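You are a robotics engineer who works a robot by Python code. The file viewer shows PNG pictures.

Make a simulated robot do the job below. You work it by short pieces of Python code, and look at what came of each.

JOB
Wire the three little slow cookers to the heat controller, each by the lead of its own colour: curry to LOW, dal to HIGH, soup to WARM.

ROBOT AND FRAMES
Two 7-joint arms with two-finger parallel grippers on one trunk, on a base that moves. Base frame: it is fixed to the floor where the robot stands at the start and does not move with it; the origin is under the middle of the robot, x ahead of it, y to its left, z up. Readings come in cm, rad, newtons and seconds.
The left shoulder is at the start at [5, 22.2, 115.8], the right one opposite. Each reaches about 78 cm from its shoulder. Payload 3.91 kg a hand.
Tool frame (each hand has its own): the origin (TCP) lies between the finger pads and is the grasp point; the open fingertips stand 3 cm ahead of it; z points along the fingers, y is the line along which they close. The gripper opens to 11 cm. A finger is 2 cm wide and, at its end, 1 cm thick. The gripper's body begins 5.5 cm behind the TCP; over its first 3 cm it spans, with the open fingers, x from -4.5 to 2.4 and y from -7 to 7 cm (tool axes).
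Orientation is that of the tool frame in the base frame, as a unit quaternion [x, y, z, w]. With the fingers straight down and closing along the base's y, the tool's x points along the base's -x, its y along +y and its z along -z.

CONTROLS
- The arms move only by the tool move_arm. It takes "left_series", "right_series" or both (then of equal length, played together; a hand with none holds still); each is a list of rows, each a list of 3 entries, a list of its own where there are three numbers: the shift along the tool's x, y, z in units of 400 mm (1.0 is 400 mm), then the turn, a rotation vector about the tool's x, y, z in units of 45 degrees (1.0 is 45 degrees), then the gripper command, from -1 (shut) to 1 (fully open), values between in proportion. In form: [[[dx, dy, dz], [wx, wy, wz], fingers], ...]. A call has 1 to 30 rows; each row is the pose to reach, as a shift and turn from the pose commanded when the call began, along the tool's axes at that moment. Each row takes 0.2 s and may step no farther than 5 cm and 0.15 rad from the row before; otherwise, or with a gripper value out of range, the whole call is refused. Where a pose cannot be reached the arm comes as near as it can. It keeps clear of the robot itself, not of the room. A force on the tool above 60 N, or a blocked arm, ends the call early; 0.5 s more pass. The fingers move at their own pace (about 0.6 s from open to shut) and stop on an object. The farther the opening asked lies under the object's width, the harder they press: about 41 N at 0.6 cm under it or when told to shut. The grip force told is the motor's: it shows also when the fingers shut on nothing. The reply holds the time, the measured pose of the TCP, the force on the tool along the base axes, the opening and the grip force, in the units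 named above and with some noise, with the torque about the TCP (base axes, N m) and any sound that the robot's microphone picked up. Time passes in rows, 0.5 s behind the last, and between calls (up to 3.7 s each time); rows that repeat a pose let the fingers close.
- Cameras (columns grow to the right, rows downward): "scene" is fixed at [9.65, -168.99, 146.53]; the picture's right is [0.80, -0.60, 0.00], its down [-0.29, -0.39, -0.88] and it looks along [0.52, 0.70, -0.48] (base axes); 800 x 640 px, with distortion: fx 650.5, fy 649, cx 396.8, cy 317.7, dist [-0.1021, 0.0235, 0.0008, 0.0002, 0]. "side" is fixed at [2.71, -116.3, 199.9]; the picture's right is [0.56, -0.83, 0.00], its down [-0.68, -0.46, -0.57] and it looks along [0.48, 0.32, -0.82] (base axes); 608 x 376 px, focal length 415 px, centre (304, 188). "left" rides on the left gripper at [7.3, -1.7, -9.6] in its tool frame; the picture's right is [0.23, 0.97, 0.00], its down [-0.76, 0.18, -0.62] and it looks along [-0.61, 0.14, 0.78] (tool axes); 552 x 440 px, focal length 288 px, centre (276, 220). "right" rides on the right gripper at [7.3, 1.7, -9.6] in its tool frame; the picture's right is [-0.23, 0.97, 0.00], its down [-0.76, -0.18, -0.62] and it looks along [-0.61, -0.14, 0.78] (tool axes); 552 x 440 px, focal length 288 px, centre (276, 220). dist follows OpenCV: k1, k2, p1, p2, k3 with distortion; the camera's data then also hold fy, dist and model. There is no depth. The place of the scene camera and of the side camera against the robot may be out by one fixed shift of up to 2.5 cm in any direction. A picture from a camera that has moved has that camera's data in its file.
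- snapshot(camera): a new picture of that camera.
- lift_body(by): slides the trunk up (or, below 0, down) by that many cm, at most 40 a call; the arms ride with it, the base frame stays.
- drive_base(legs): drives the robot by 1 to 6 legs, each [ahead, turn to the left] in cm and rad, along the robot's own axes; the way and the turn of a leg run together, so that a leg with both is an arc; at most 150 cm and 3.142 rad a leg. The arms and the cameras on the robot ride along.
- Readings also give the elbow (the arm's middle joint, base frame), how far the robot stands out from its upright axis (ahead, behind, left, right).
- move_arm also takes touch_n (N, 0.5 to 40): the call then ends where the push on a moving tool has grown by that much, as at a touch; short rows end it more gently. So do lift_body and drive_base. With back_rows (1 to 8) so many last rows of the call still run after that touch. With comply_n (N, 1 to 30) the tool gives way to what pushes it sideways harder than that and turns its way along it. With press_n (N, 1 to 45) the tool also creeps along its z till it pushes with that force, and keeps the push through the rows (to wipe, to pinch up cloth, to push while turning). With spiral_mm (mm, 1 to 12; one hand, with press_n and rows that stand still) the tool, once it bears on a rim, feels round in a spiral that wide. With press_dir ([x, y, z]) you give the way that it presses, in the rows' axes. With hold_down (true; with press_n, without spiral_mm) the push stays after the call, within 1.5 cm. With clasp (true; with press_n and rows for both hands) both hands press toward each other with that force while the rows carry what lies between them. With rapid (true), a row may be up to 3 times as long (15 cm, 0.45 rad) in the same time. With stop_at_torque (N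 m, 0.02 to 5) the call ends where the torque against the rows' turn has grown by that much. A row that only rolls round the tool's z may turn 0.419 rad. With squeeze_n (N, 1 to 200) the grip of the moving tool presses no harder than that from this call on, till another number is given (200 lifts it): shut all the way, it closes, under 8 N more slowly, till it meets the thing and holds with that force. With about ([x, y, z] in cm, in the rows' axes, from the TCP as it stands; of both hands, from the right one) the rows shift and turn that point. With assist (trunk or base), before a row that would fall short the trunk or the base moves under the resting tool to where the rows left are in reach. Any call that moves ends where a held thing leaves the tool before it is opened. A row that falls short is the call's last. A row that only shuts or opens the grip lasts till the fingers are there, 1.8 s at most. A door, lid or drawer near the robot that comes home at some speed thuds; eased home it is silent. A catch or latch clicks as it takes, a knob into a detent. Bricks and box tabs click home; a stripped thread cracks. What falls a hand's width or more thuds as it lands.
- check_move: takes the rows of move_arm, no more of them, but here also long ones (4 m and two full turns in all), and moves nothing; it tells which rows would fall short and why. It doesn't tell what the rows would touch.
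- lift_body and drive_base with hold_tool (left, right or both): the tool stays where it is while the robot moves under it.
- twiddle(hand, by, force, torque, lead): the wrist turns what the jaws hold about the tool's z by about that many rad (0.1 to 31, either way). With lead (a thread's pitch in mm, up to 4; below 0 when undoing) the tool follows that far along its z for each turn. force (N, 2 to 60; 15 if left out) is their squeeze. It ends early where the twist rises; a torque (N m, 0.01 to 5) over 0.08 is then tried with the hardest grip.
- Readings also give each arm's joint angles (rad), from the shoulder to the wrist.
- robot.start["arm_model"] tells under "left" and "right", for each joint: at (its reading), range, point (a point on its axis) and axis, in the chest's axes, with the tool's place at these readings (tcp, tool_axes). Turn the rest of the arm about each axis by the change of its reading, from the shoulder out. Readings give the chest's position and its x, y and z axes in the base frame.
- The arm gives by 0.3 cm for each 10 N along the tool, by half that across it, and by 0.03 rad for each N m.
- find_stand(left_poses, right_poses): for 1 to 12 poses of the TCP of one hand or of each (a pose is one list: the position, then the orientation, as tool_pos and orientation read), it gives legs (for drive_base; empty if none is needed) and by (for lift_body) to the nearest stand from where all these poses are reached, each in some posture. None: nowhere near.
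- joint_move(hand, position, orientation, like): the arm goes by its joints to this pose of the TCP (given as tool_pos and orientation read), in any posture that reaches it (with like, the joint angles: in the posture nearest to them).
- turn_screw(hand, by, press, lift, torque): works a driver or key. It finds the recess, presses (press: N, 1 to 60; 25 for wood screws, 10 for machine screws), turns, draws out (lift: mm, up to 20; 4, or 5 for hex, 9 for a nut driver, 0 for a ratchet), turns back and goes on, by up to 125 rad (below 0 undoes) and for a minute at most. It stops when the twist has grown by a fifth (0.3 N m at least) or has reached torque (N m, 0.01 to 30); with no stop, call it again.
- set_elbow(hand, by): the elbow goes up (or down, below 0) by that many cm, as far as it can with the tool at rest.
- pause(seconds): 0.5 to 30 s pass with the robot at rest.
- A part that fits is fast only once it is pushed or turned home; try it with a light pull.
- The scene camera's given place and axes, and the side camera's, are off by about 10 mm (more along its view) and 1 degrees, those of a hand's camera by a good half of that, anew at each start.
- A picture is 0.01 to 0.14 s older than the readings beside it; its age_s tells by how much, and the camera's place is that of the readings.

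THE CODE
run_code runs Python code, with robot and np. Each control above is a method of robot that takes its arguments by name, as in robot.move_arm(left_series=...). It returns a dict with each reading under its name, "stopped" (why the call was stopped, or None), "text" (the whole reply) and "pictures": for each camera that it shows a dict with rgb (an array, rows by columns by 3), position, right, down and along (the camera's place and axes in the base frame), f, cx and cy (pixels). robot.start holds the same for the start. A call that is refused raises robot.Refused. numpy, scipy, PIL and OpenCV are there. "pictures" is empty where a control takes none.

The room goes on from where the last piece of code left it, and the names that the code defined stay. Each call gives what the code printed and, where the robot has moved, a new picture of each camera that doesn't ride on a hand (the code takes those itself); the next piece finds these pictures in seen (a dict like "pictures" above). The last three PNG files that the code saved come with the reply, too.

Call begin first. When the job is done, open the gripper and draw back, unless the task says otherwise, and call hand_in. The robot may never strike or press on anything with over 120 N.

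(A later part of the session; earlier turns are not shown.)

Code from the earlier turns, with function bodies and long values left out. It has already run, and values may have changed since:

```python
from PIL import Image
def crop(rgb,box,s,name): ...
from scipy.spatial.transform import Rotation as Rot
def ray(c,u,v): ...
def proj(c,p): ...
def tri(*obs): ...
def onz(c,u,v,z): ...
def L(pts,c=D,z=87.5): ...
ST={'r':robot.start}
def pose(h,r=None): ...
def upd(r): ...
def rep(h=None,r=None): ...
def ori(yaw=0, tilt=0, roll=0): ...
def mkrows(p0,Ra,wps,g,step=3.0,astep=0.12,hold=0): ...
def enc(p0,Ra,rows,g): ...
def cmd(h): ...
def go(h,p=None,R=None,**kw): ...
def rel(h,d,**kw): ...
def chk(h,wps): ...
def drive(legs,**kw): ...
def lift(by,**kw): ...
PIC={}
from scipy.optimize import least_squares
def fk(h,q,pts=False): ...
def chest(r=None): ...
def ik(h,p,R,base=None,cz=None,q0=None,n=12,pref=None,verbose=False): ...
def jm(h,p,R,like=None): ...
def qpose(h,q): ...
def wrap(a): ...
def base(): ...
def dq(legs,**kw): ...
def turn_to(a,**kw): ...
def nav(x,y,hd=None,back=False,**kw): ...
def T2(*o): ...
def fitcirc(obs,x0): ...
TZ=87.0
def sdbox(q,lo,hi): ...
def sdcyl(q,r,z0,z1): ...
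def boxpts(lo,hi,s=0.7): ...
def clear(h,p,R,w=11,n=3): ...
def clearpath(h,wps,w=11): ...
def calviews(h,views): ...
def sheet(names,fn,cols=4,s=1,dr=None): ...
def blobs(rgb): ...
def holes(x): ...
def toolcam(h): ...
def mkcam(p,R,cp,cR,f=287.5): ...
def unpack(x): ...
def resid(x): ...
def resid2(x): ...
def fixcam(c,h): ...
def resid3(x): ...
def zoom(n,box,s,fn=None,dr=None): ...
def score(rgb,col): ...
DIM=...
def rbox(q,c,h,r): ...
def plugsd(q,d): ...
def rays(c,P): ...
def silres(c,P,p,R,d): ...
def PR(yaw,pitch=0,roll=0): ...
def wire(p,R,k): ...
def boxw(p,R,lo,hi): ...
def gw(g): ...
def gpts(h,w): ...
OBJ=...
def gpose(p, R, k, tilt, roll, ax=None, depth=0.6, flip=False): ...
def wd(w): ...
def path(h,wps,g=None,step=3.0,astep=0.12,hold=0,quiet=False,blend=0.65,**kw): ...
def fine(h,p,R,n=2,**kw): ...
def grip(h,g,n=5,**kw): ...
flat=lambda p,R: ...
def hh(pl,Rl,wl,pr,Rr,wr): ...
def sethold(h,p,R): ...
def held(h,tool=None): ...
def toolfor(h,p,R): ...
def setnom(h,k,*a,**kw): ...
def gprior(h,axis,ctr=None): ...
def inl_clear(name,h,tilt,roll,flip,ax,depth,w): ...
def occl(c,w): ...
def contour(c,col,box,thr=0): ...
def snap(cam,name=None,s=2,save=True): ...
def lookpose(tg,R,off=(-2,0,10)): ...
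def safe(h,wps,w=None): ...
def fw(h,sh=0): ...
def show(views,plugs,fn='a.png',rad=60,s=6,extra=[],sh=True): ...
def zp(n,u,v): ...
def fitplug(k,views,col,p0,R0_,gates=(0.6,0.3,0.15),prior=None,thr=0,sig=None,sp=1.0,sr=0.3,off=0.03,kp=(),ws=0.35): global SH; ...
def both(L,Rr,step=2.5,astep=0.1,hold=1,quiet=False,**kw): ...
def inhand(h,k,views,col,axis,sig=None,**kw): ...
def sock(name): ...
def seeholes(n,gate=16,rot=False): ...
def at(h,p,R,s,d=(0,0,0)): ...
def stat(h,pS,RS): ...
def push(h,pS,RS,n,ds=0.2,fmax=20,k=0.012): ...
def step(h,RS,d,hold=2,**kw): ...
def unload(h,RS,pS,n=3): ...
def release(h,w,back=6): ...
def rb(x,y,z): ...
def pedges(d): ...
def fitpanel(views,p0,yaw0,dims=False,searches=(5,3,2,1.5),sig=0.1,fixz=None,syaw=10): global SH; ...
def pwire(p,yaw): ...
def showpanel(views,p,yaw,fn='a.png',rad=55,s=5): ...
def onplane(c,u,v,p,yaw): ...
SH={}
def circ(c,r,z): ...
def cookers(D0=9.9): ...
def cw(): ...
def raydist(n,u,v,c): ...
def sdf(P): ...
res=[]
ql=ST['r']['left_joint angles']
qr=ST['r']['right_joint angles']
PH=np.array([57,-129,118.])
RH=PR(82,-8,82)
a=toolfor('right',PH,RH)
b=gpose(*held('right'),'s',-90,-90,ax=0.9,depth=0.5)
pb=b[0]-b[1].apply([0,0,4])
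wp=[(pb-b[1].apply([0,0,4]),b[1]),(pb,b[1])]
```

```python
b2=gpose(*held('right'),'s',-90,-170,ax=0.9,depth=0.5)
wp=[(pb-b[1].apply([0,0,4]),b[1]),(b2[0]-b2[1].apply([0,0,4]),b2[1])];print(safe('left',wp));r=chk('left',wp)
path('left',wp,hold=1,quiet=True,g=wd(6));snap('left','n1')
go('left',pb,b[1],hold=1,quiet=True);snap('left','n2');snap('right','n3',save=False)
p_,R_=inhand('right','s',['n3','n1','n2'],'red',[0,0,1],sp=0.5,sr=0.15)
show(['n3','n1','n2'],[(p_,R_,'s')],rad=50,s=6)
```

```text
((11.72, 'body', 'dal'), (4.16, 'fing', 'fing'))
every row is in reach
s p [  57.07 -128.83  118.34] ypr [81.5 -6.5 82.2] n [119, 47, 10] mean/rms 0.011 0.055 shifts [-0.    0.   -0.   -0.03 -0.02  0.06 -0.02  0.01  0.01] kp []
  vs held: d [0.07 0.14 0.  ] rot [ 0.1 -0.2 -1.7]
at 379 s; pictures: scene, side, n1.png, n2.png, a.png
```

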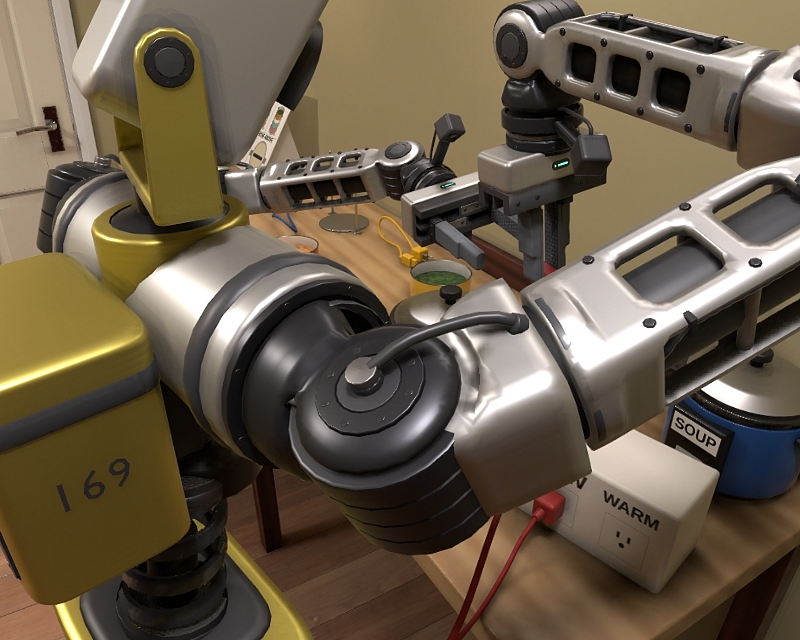

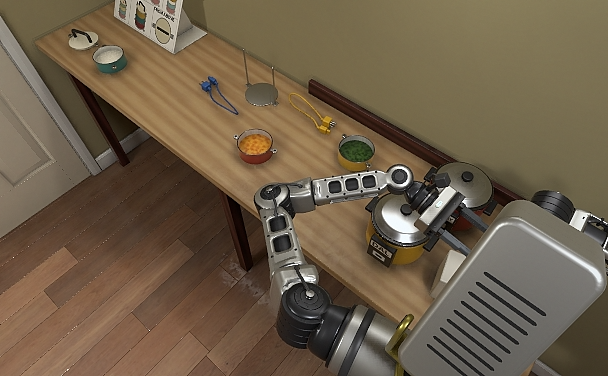

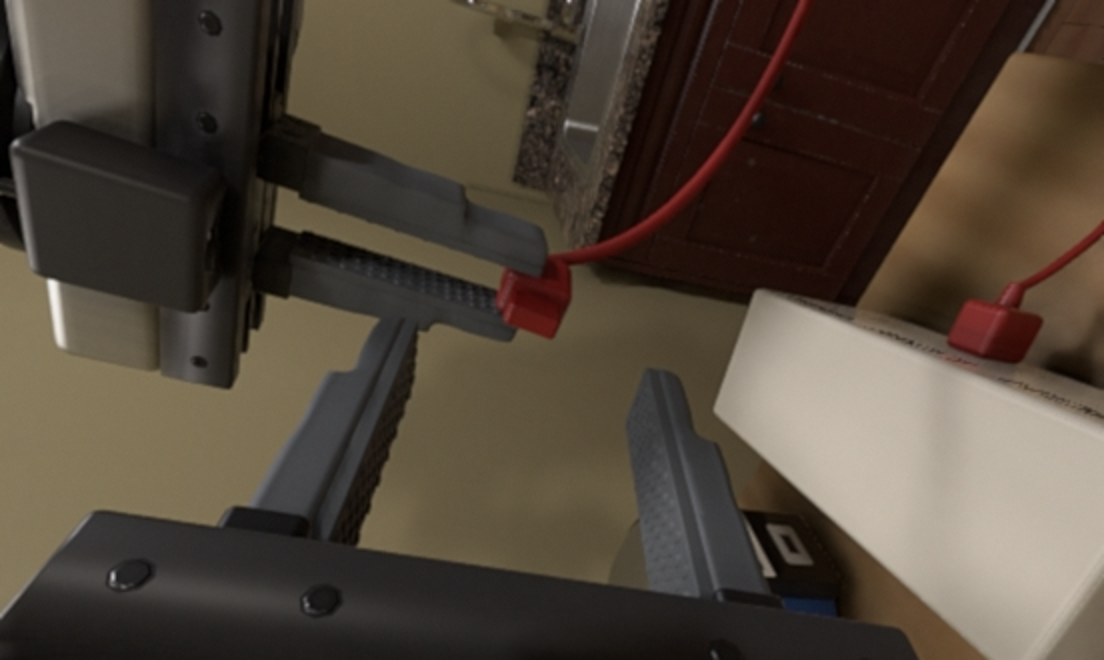

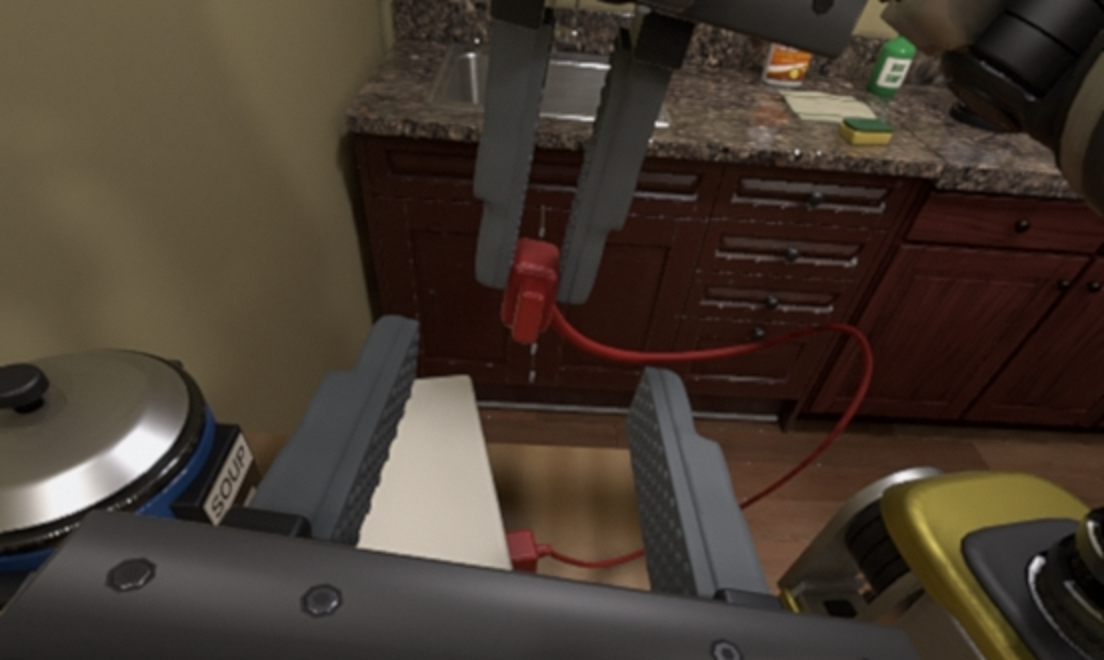

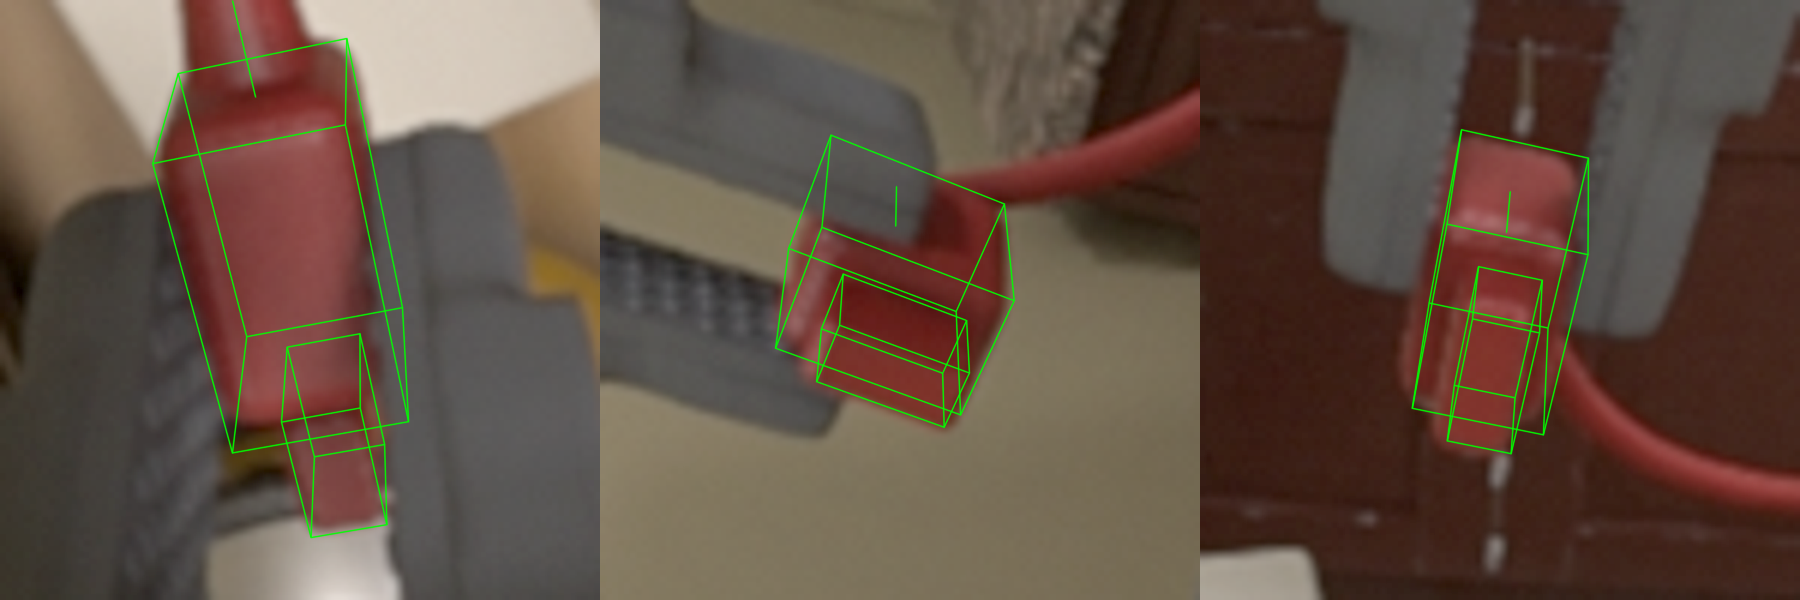

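```python
DIM['s'].update(nw=1.72,nh=0.74,W=2.32)
sethold('right',p_,R_)
b=gpose(p_+R_.apply([0,0,0.05]),R_,'s',-90,-90,ax=0.9,depth=0.52)
print(hh(*b,1.9,*pose('right'),1.58))
go('left',b[0]-b[1].apply([0,0,1.8]),b[1],g=wd(1.9),step=1,hold=3,quiet=True)
go('left',*b,step=0.4,touch_n=3,hold=1)
snap('left','n4');snap('right','n5')
```

```text
[(0.49, 'fing', 'fing'), (7.13, 'fing', 'body'), (7.3, 'cam', 'body'), (7.42, 'body', 'body')]
left p [  57.61 -125.54  118.68] x [-0.15 -0.09  0.98] z [-0.15 -0.98 -0.11] F [0.7, 0.0, -0.6] T [0.01, 0.01, -0.01] w 1.95 g 0.1
  t 381.8 stopped None base [19.5, -125.42, 0.083] chest [19.44, -125.3, 124.02]
   ["left joints allow a turn about the tool's z of: [5.236, -1.396]"]
at 382 s; pictures: scene, side, n4.png, n5.png
```

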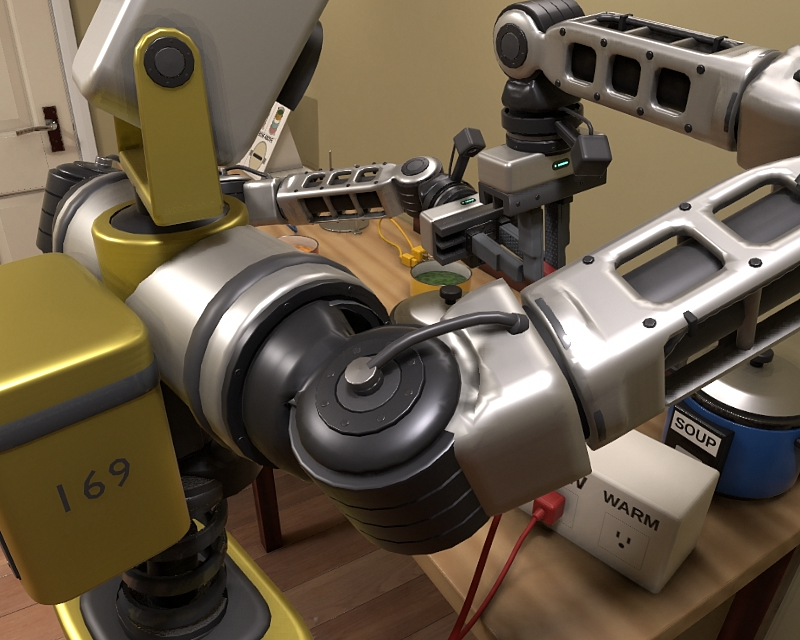

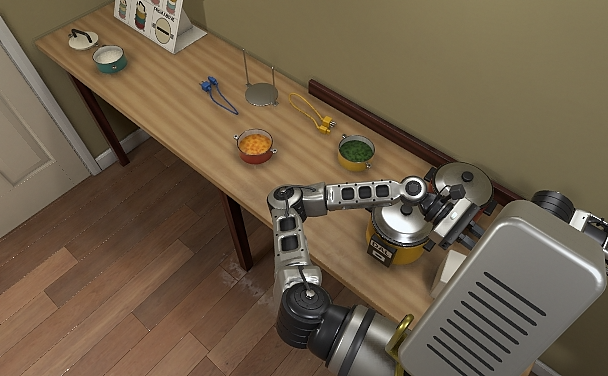

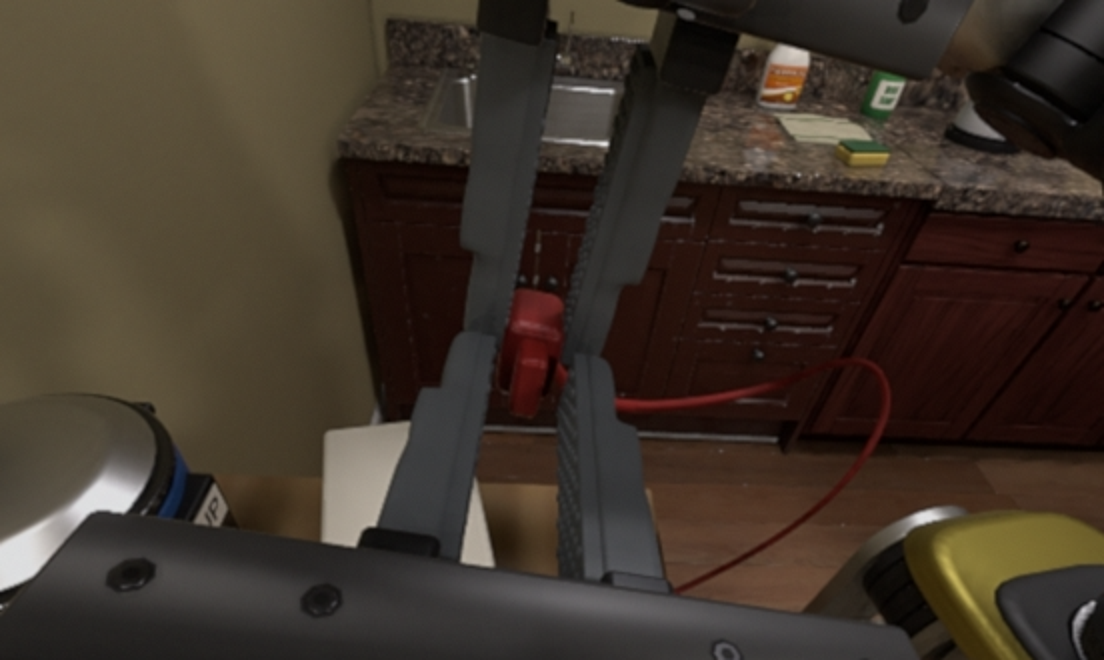

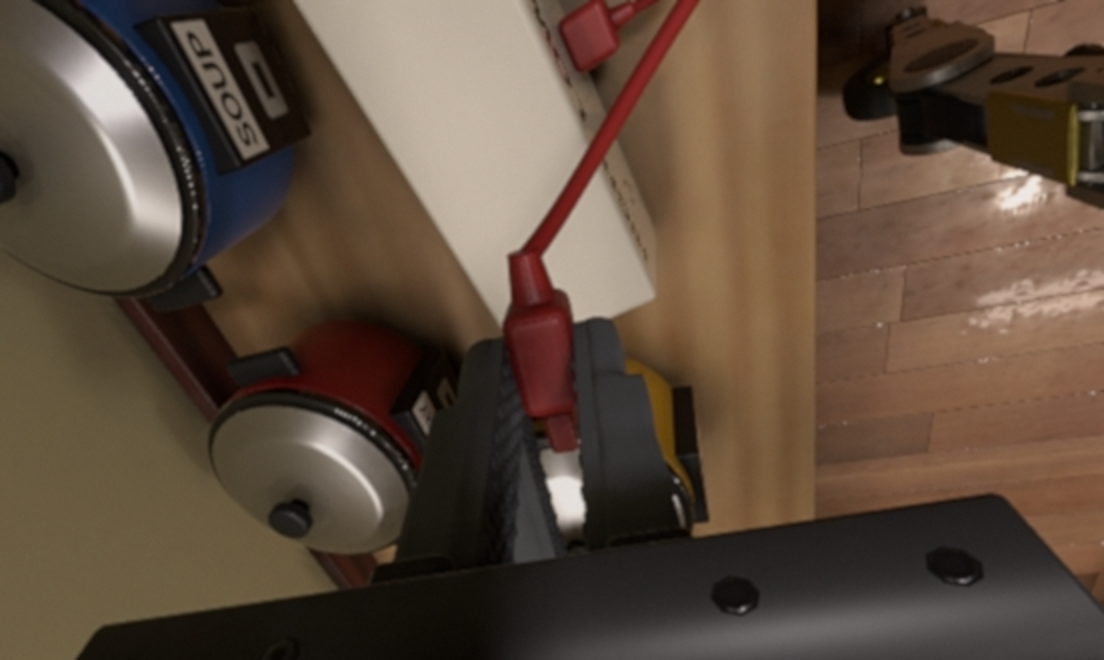

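```python
grip('left',-1);rep('right')
if 0.45<ST['r']['left_width']<1.1:
    sethold('left',*held('right'))
    release('right',4.0,5)
    snap('left','n6',save=False);snap('right','n7')
    p_,R_=inhand('left','s',['n6','n7'],'red',[0,0,1],sp=0.3,sr=0.08)
    show(['n6','n7'],[(p_,R_,'s')],rad=50,s=7)
```

```text
left p [  57.62 -125.54  118.51] x [-0.15 -0.09  0.98] z [-0.15 -0.98 -0.11] F [-0.4, -0.1, -0.4] T [-0.04, 0.05, -0.04] w 0.67 g 40.5
  t 383.4 stopped None base [19.5, -125.42, 0.083] chest [19.44, -125.29, 124.02]
   ["left joints allow a turn about the tool's z of: [5.236, -1.396]"]
right p [  56.52 -129.92  121.26] x [-0.16 -0.99  0.01] z [ 0.13 -0.03 -0.99] F [-0.1, -1.6, 0.3] T [0.05, -0.04, -0.04] w 1.58 g 41.1
  t 383.4 stopped None base [19.5, -125.42, 0.083] chest [19.44, -125.29, 124.02]
   ["left joints allow a turn about the tool's z of: [5.236, -1.396]"]
right p [  55.95 -129.74  126.32] x [-0.16 -0.99  0.01] z [ 0.13 -0.03 -0.99] F [0.5, -0.6, 0.2] T [-0.04, 0.01, -0.04] w 3.96 g 0.1
  t 387.1 stopped None base [19.5, -125.42, 0.083] chest [19.44, -125.29, 124.02]
   ["right joints allow a turn about the tool's z of: [3.491, -3.142]"]
s p [  57.12 -128.82  118.51] ypr [81.3 -6.6 81.3] n [76, 125] mean/rms 0.017 0.073 shifts [ 0.   -0.    0.    0.04  0.05 -0.03] kp []
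  vs held: d [0.07 0.14 0.04] rot [-0.9 -0.4 -0.1]
at 387 s; pictures: scene, side, n7.png, a.png
```

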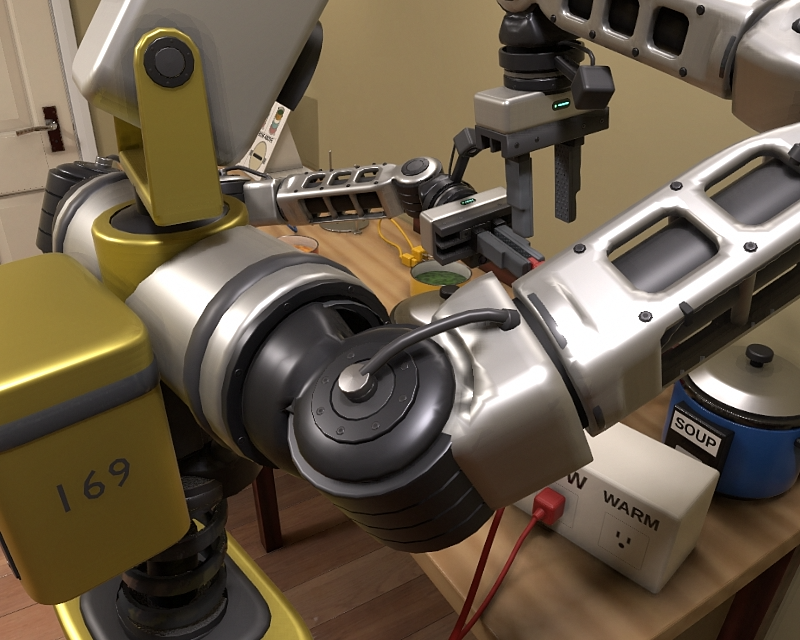

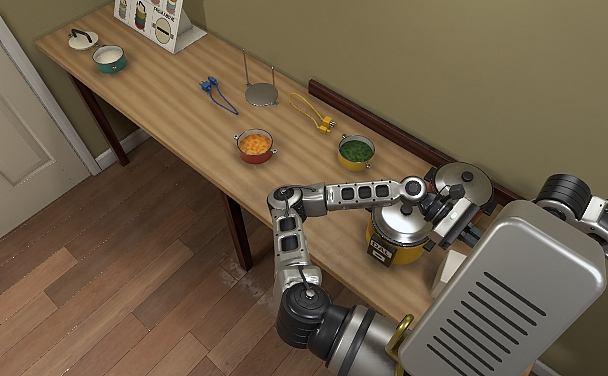

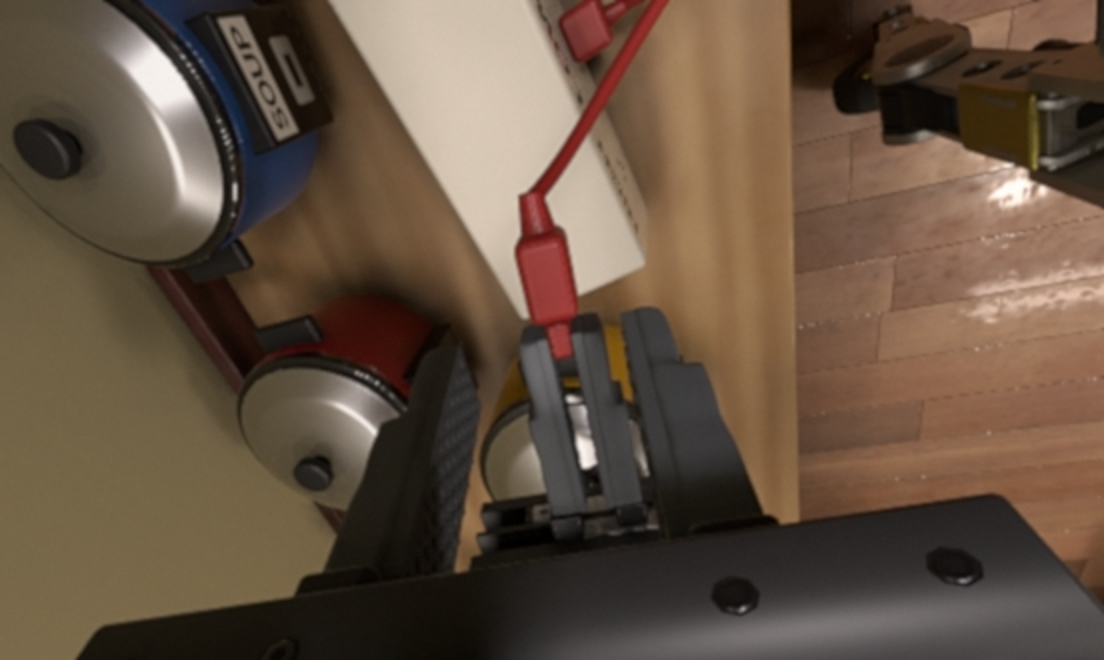

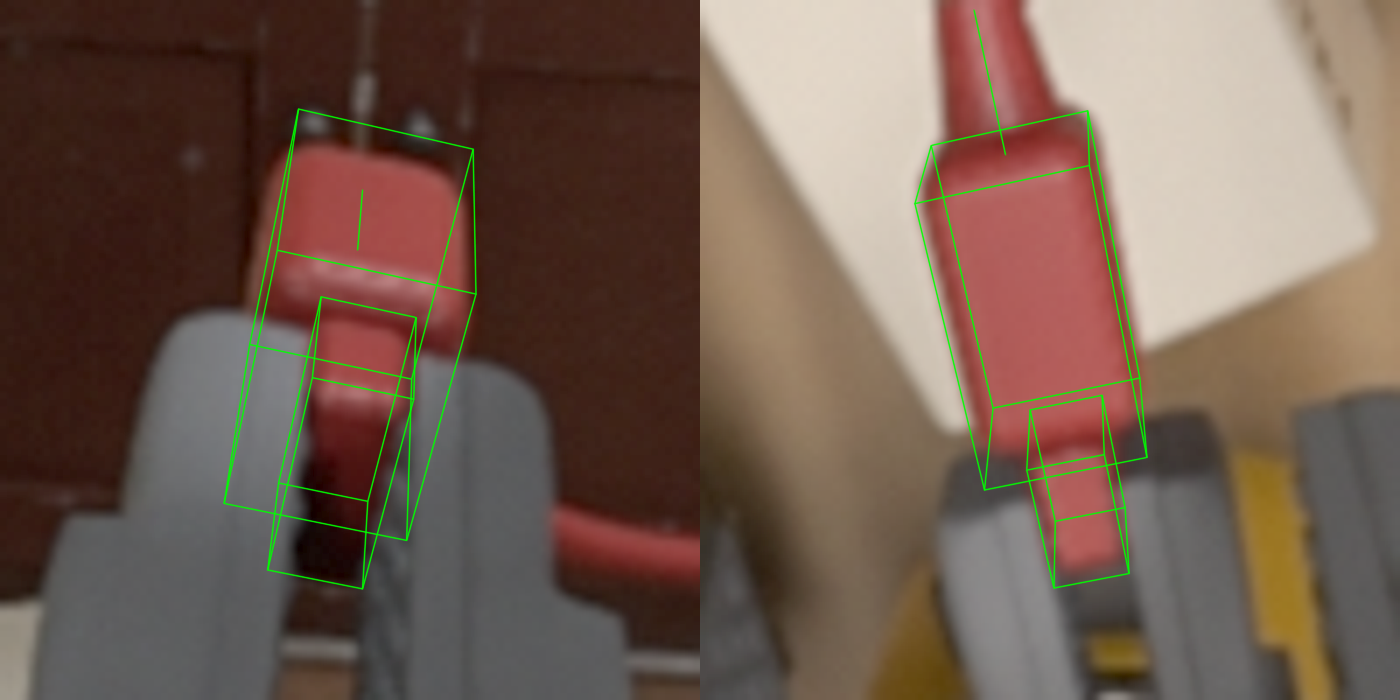

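```python
P0,R0p=held('left')
def rollto(phi,yaw=82,pitch=-8,P=None): return toolfor('left',P0 if P is None else P,PR(yaw,pitch,phi))
r=chk('left',[rollto(40),rollto(0),rollto(-42)])
print(safe('left',[rollto(40),rollto(0),rollto(-42)]))
go('right',None,None,g=wd(7),quiet=True)
VW=[]
for phi in(40,0,-42):
    go('left',*rollto(phi),astep=0.1,hold=1,quiet=True);n=f'v{phi}';snap('right',n,save=False);PIC[n]['plug']=held('left');VW.append(n)
snap('left','n8',save=False)
rep()
ims=[]
for n in VW:
    c=PIC[n];q=proj(c,c['plug'][0]+c['plug'][1].apply([-1,0,0])).astype(int);ims.append(zoom(n,(q[0]-50,q[1]-50,q[0]+50,q[1]+50),6,dr=[(wire(*c['plug'],'s'),(0,255,0))]))
Image.fromarray(np.hstack(ims)).save('a.png')
```

```text
every row is in reach
((11.86, 'wrist', 'dal'), (3.58, 'fing', 'fing'))
left p [  57.75 -125.77  118.85] x [-0.72  0.2  -0.66] z [-0.14 -0.98 -0.14] F [0.0, -0.8, -0.1] T [0.05, 0.0, -0.02] w 0.67 g 40.7
right p [  55.95 -129.74  126.32] x [-0.16 -0.99  0.01] z [ 0.13 -0.03 -0.99] F [0.5, 0.5, 0.2] T [-0.01, -0.01, 0.01] w 6.95 g 0.1
  t 394.2 stopped None base [19.5, -125.42, 0.083] chest [19.5, -125.29, 124.18]
   ["left joints allow a turn about the tool's z of: [3.142, -3.491]"]
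at 394 s; pictures: scene, side, a.png
```

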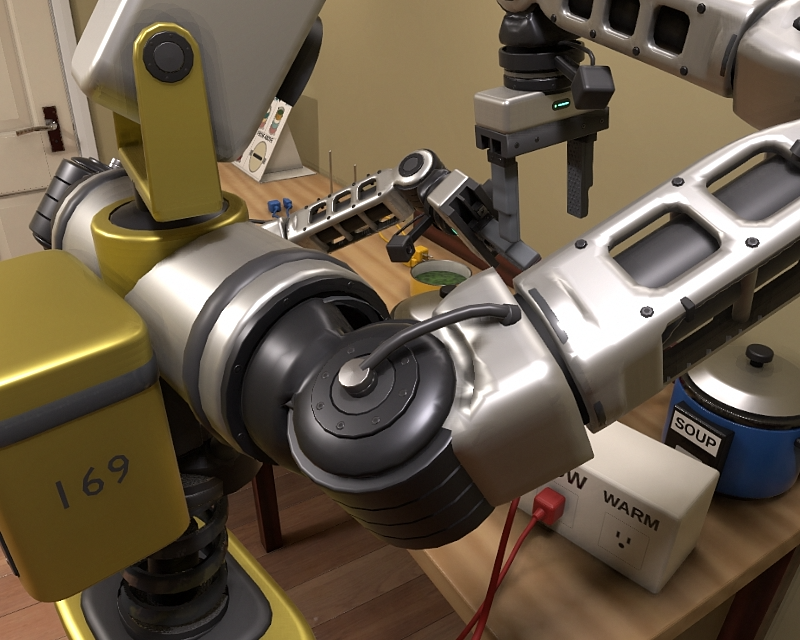

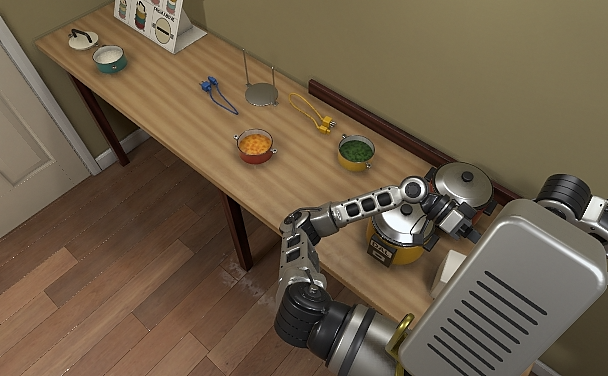

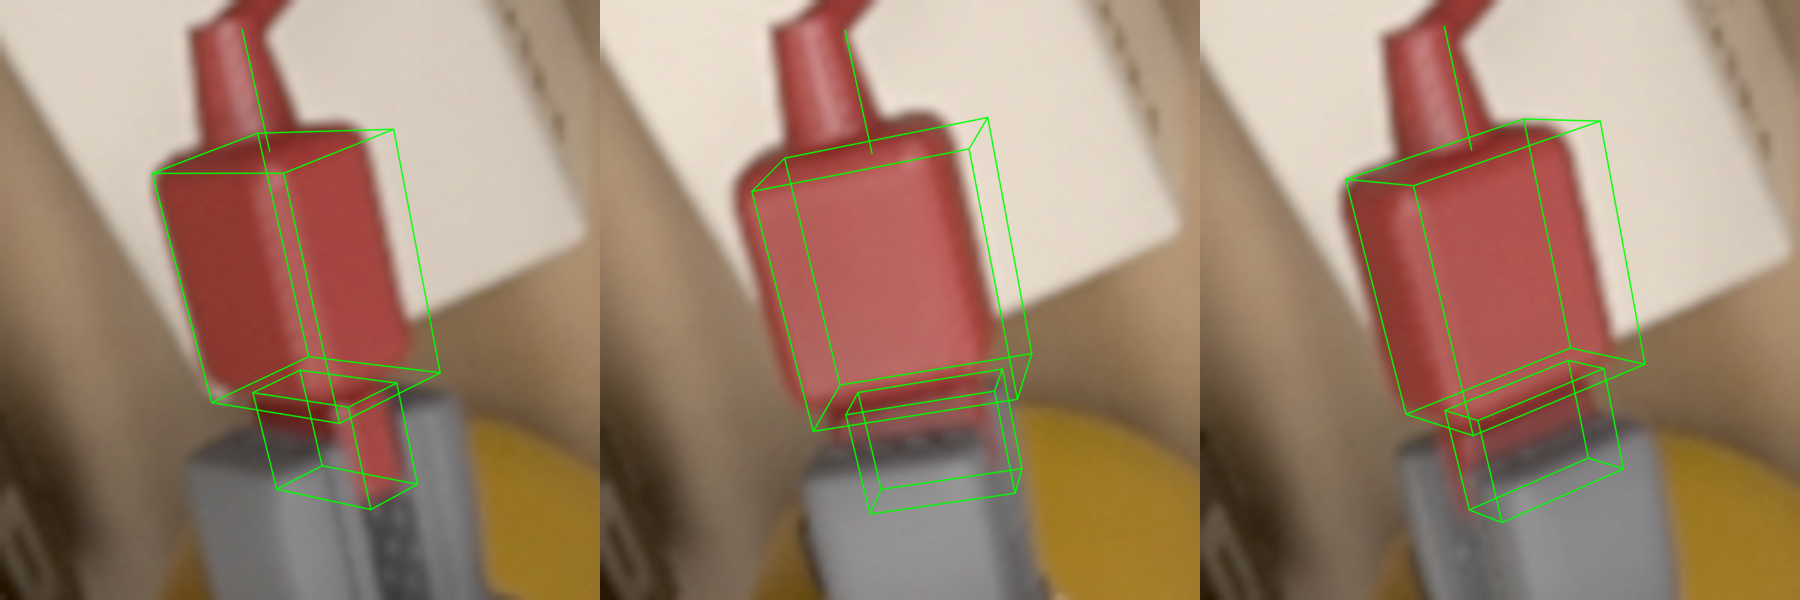

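```python
def moved(n,h):
    c=dict(PIC[n]);p0,Ra,_=c['hands'][h];p1,R1=pose(h);Q=R1*Ra.inv();T=lambda p:p1+Q.apply(np.array(p)-p0)
    c['position']=T(c['position'])
    for k in('right','down','along'): c[k]=Q.apply(c[k])
    c['hands']={k:(T(v[0]),Q*v[1],v[2]) for k,v in c['hands'].items()};PIC[n+'*']=c;return n+'*'
def fitdims(k,views,col,p,R,free,sig):
    d=dict(DIM[k]);Ps=[]
    for n in views:
        c=PIC[n];q=proj(c,p+R.apply([-1.3,0,0]));rad=4.2*c['f']/np.linalg.norm(p-c['position'])
        P=contour(c,col,(int(max(0,q[0]-rad)),int(max(0,q[1]-rad)),int(min(552,q[0]+rad)),int(min(440,q[1]+rad))));Ps.append(P[np.abs(silres(c,P,p+SH[n],R,d))<0.2])
    nv=len(views);x0=np.r_[np.zeros(6),np.concatenate([SH[n] for n in views]),[d[f] for f in free]]
    def res(x):
        dd=dict(d);dd.update(zip(free,x[6+3*nv:]))
        r=np.concatenate([(silres(PIC[n],P,p+x[:3]+x[6+3*i:9+3*i],R*Rot.from_rotvec(x[3:6]),dd)-0.02)/0.04 for i,(n,P) in enumerate(zip(views,Ps))])
        return np.r_[np.sign(r)*np.sqrt(np.log1p(r*r))*0.5,x[6:6+3*nv]/np.repeat(sig,3),(x[6+3*nv:]-x0[6+3*nv:])/0.15,x[3:6]/0.03]
    o=least_squares(res,x0,x_scale=0.1,max_nfev=15);dd=dict(d);dd.update(zip(free,o.x[6+3*nv:].round(3)));print({k:float(v) for k,v in dd.items()});return dd
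V=['n8']+[moved(n,'left') for n in['n7']+VW]
p_,R_=inhand('left','s',V,'red',[0,0,1],sp=0.4,sr=0.08,sig=[0.03,.12,.12,.12,.12])
DIM['s']=fitdims('s',V,'red',p_,R_,('L','W','H','r','rl','r1','r2','nw'),[0.03,.12,.12,.12,.12])
p_,R_=inhand('left','s',V,'red',[0,0,1],sp=0.4,sr=0.08,sig=[0.03,.12,.12,.12,.12],off=0.02)
show(V,[(p_,R_,'s')],rad=48,s=4)
```

```text
s p [  57.21 -129.04  118.34] ypr [ 83.3  -7.  -42.5] n [62, 124, 142, 129, 143] mean/rms -0.01 0.053 shifts [-0.02 -0.01  0.01  0.03  0.12  0.07  0.1  -0.01 -0.02  0.08 -0.08  0.    0.05  0.05 -0.07] kp []
  vs held: d [-0.02 -0.15  0.03] rot [-0.4 -0.4  1.6]
{'L': 2.597, 'W': 2.161, 'H': 1.456, 'r': 0.307, 'rl': 1.207, 'r1': 0.483, 'r2': 0.31, 'nl': 1.22, 'nw': 1.651, 'nh': 0.74}
s p [  57.15 -129.14  118.3 ] ypr [ 83.3  -6.9 -42.5] n [66, 122, 140, 144, 141] mean/rms 0.02 0.031 shifts [-0.02 -0.01 -0.01  0.    0.11  0.03  0.01  0.    0.03  0.11 -0.07  0.12  0.1   0.03  0.08] kp []
  vs held: d [-0.13 -0.1   0.04] rot [-0.4 -0.3  1.7]
at 394 s; pictures: a.png
```

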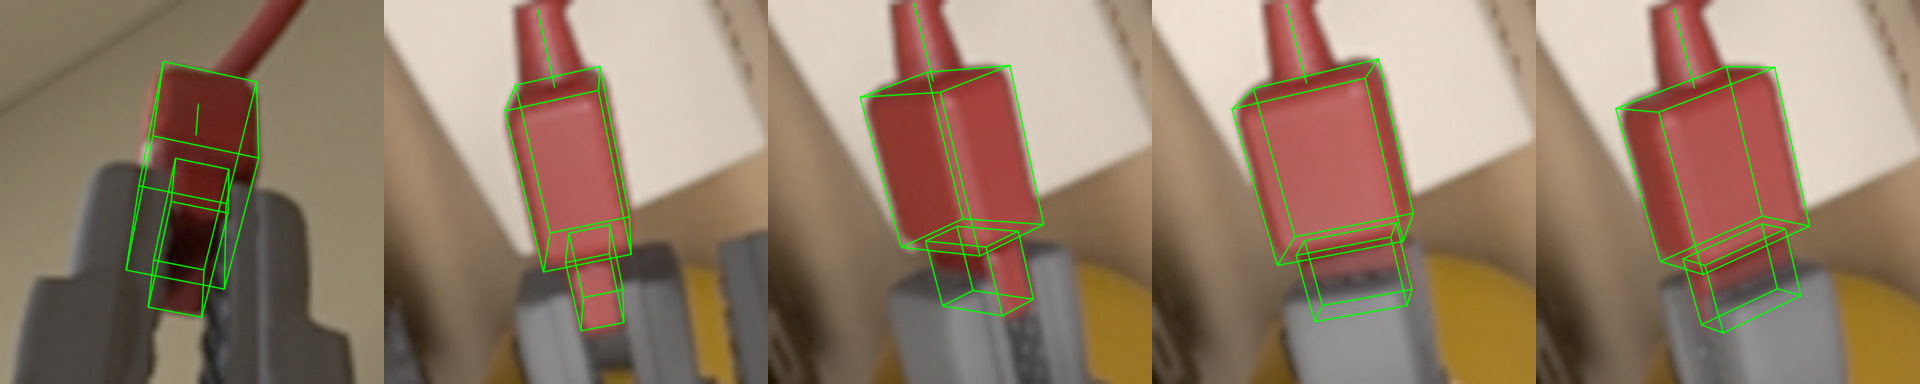

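```python
sethold('left',p_,R_)
G=dict(tilt=12,roll=36,ax=-1.35,depth=0.65)
print(inl_clear('curry','right',12,36,False,-1.35,0.65,2.7))
a=gpose(p_,R_,'s',**G);print(hh(*pose('left'),0.7,*a,3.7))
go('right',a[0]-a[1].apply([0,0,3]),a[1],g=wd(3.8),hold=2,quiet=True)
snap('right','n9',save=False)
p2,R2=fitplug('s',['n9'],'red',p_,R_,sig=[0.01],sp=0.15,sr=0.01,off=0.02)
a=gpose(p2,R_,'s',**G)
go('right',*a,step=0.5,touch_n=3,hold=1)
snap('right','n10');snap('left','n11')
p3,R3=fitplug('s',['n10'],'red',p2,R_,sig=[0.01],sp=0.15,sr=0.01,off=0.02)
pt,Rt=pose('right');print('centre in tool',Rt.inv().apply(p3+R3.apply([-1.35,0,0])-pt))
```

```text
((0.66, 'body', 'curry'), (0.12, 'fing', 'dal'))
[(0.67, 'fing', 'fing'), (6.73, 'fing', 'body'), (8.15, 'body', 'body'), (9.34, 'body', 'fing')]
s p [  57.34 -129.18  118.39] ypr [ 83.6  -6.8 -42.5] n [130] mean/rms 0.037 0.05 shifts [ 0. -0.  0.] kp []
right p [  56.71 -131.4   120.48] x [-0.09 -0.94 -0.33] z [ 0.15  0.31 -0.94] F [-0.1, 0.6, -0.7] T [0.02, -0.02, 0.0] w 3.78 g 0.1
  t 397.6 stopped None base [19.5, -125.42, 0.083] chest [19.5, -125.31, 124.17]
   ["right joints allow a turn about the tool's z of: [3.665, -2.967]"]
s p [  57.13 -129.24  118.36] ypr [ 83.4  -6.9 -42.5] n [129] mean/rms 0.04 0.042 shifts [-0. -0. -0.] kp []
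centre in tool [-0.05  0.09  2.44]
at 398 s; pictures: scene, side, n10.png, n11.png
```

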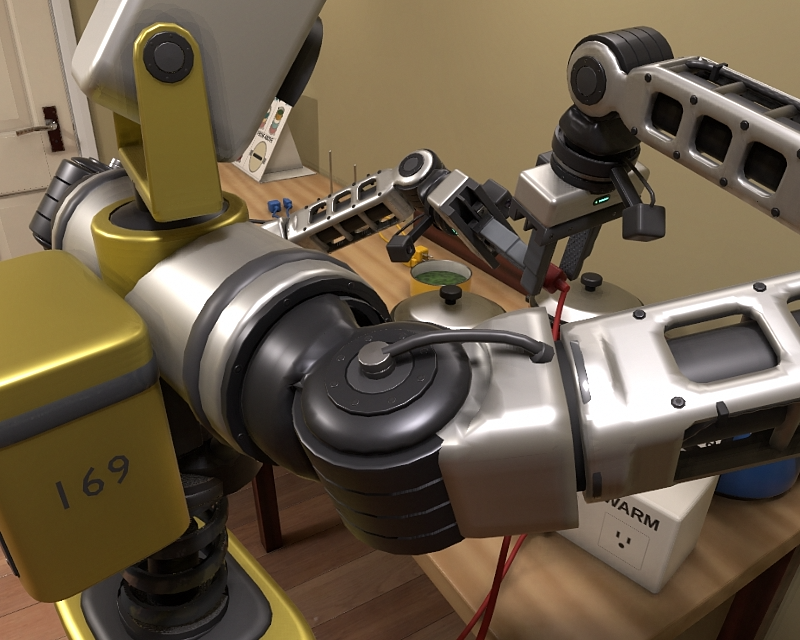

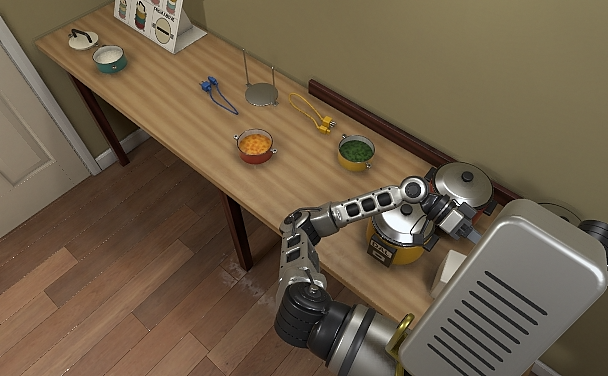

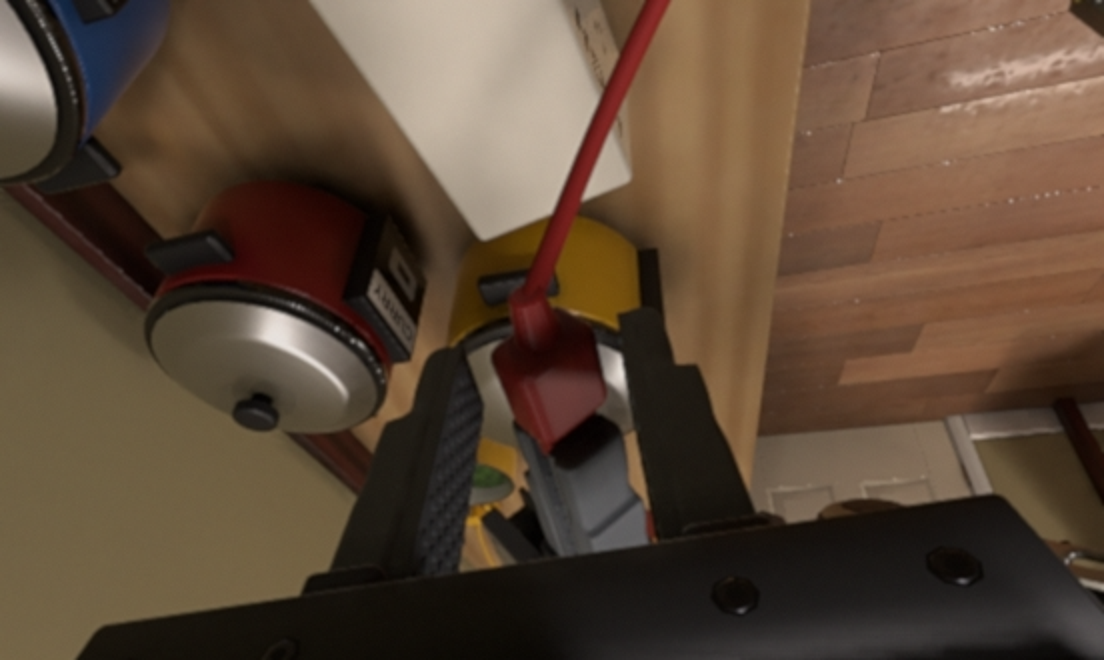

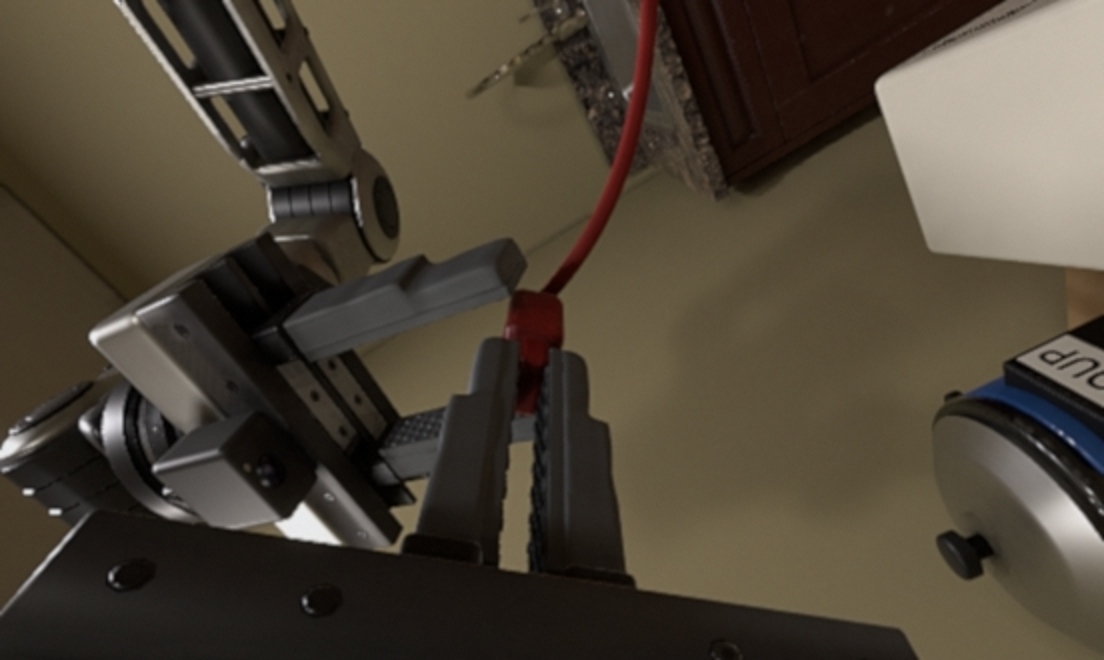

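```python
step('right',pose('right')[1],[0,0.08,0.1])
grip('right',-1);rep('left')
snap('right','n12',save=False)
grip('left',wd(1.6));rep('right')
snap('right','n13',save=False)
upd(robot.pause(seconds=5));rep('right');snap('right','n14',save=False)
Image.fromarray(np.hstack([zoom(n,(225,135,325,245),6) for n in('n12','n13','n14')])).save('a.png')
```

```text
right p [  56.8  -131.35  120.41] x [-0.09 -0.94 -0.32] z [ 0.14  0.31 -0.94] F [-0.7, 0.0, 0.0] T [-0.03, 0.01, 0.02] w 2.79 g 41.0
  t 399.9 stopped None base [19.5, -125.42, 0.083] chest [19.5, -125.29, 124.17]
   ["right joints allow a turn about the tool's z of: [3.665, -2.967]"]
left p [  57.75 -125.77  118.84] x [-0.72  0.2  -0.66] z [-0.14 -0.98 -0.14] F [0.5, 0.5, -0.2] T [0.01, -0.04, -0.02] w 0.67 g 41.3
  t 399.9 stopped None base [19.5, -125.42, 0.083] chest [19.5, -125.29, 124.17]
   ["right joints allow a turn about the tool's z of: [3.665, -2.967]"]
left p [  57.7  -125.76  118.86] x [-0.72  0.2  -0.66] z [-0.14 -0.98 -0.14] F [-0.5, -0.6, 0.3] T [-0.03, 0.02, 0.01] w 1.56 g 0.1
  t 401.5 stopped None base [19.5, -125.42, 0.083] chest [19.5, -125.29, 124.17]
   ["left joints allow a turn about the tool's z of: [3.142, -3.491]"]
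right p [  56.81 -131.34  120.39] x [-0.09 -0.94 -0.32] z [ 0.14  0.31 -0.94] F [0.3, -0.4, 0.0] T [0.03, 0.02, 0.01] w 2.79 g 40.4
  t 401.5 stopped None base [19.5, -125.42, 0.083] chest [19.5, -125.29, 124.17]
   ["left joints allow a turn about the tool's z of: [3.142, -3.491]"]
right p [  56.81 -131.34  120.4 ] x [-0.09 -0.94 -0.32] z [ 0.14  0.31 -0.94] F [-0.4, -0.4, 0.3] T [-0.02, 0.02, 0.01] w 2.79 g 41.3
  t 406.5 stopped None base [19.5, -125.42, 0.083] chest [19.5, -125.29, 124.17]
at 407 s; pictures: scene, side, a.png
```

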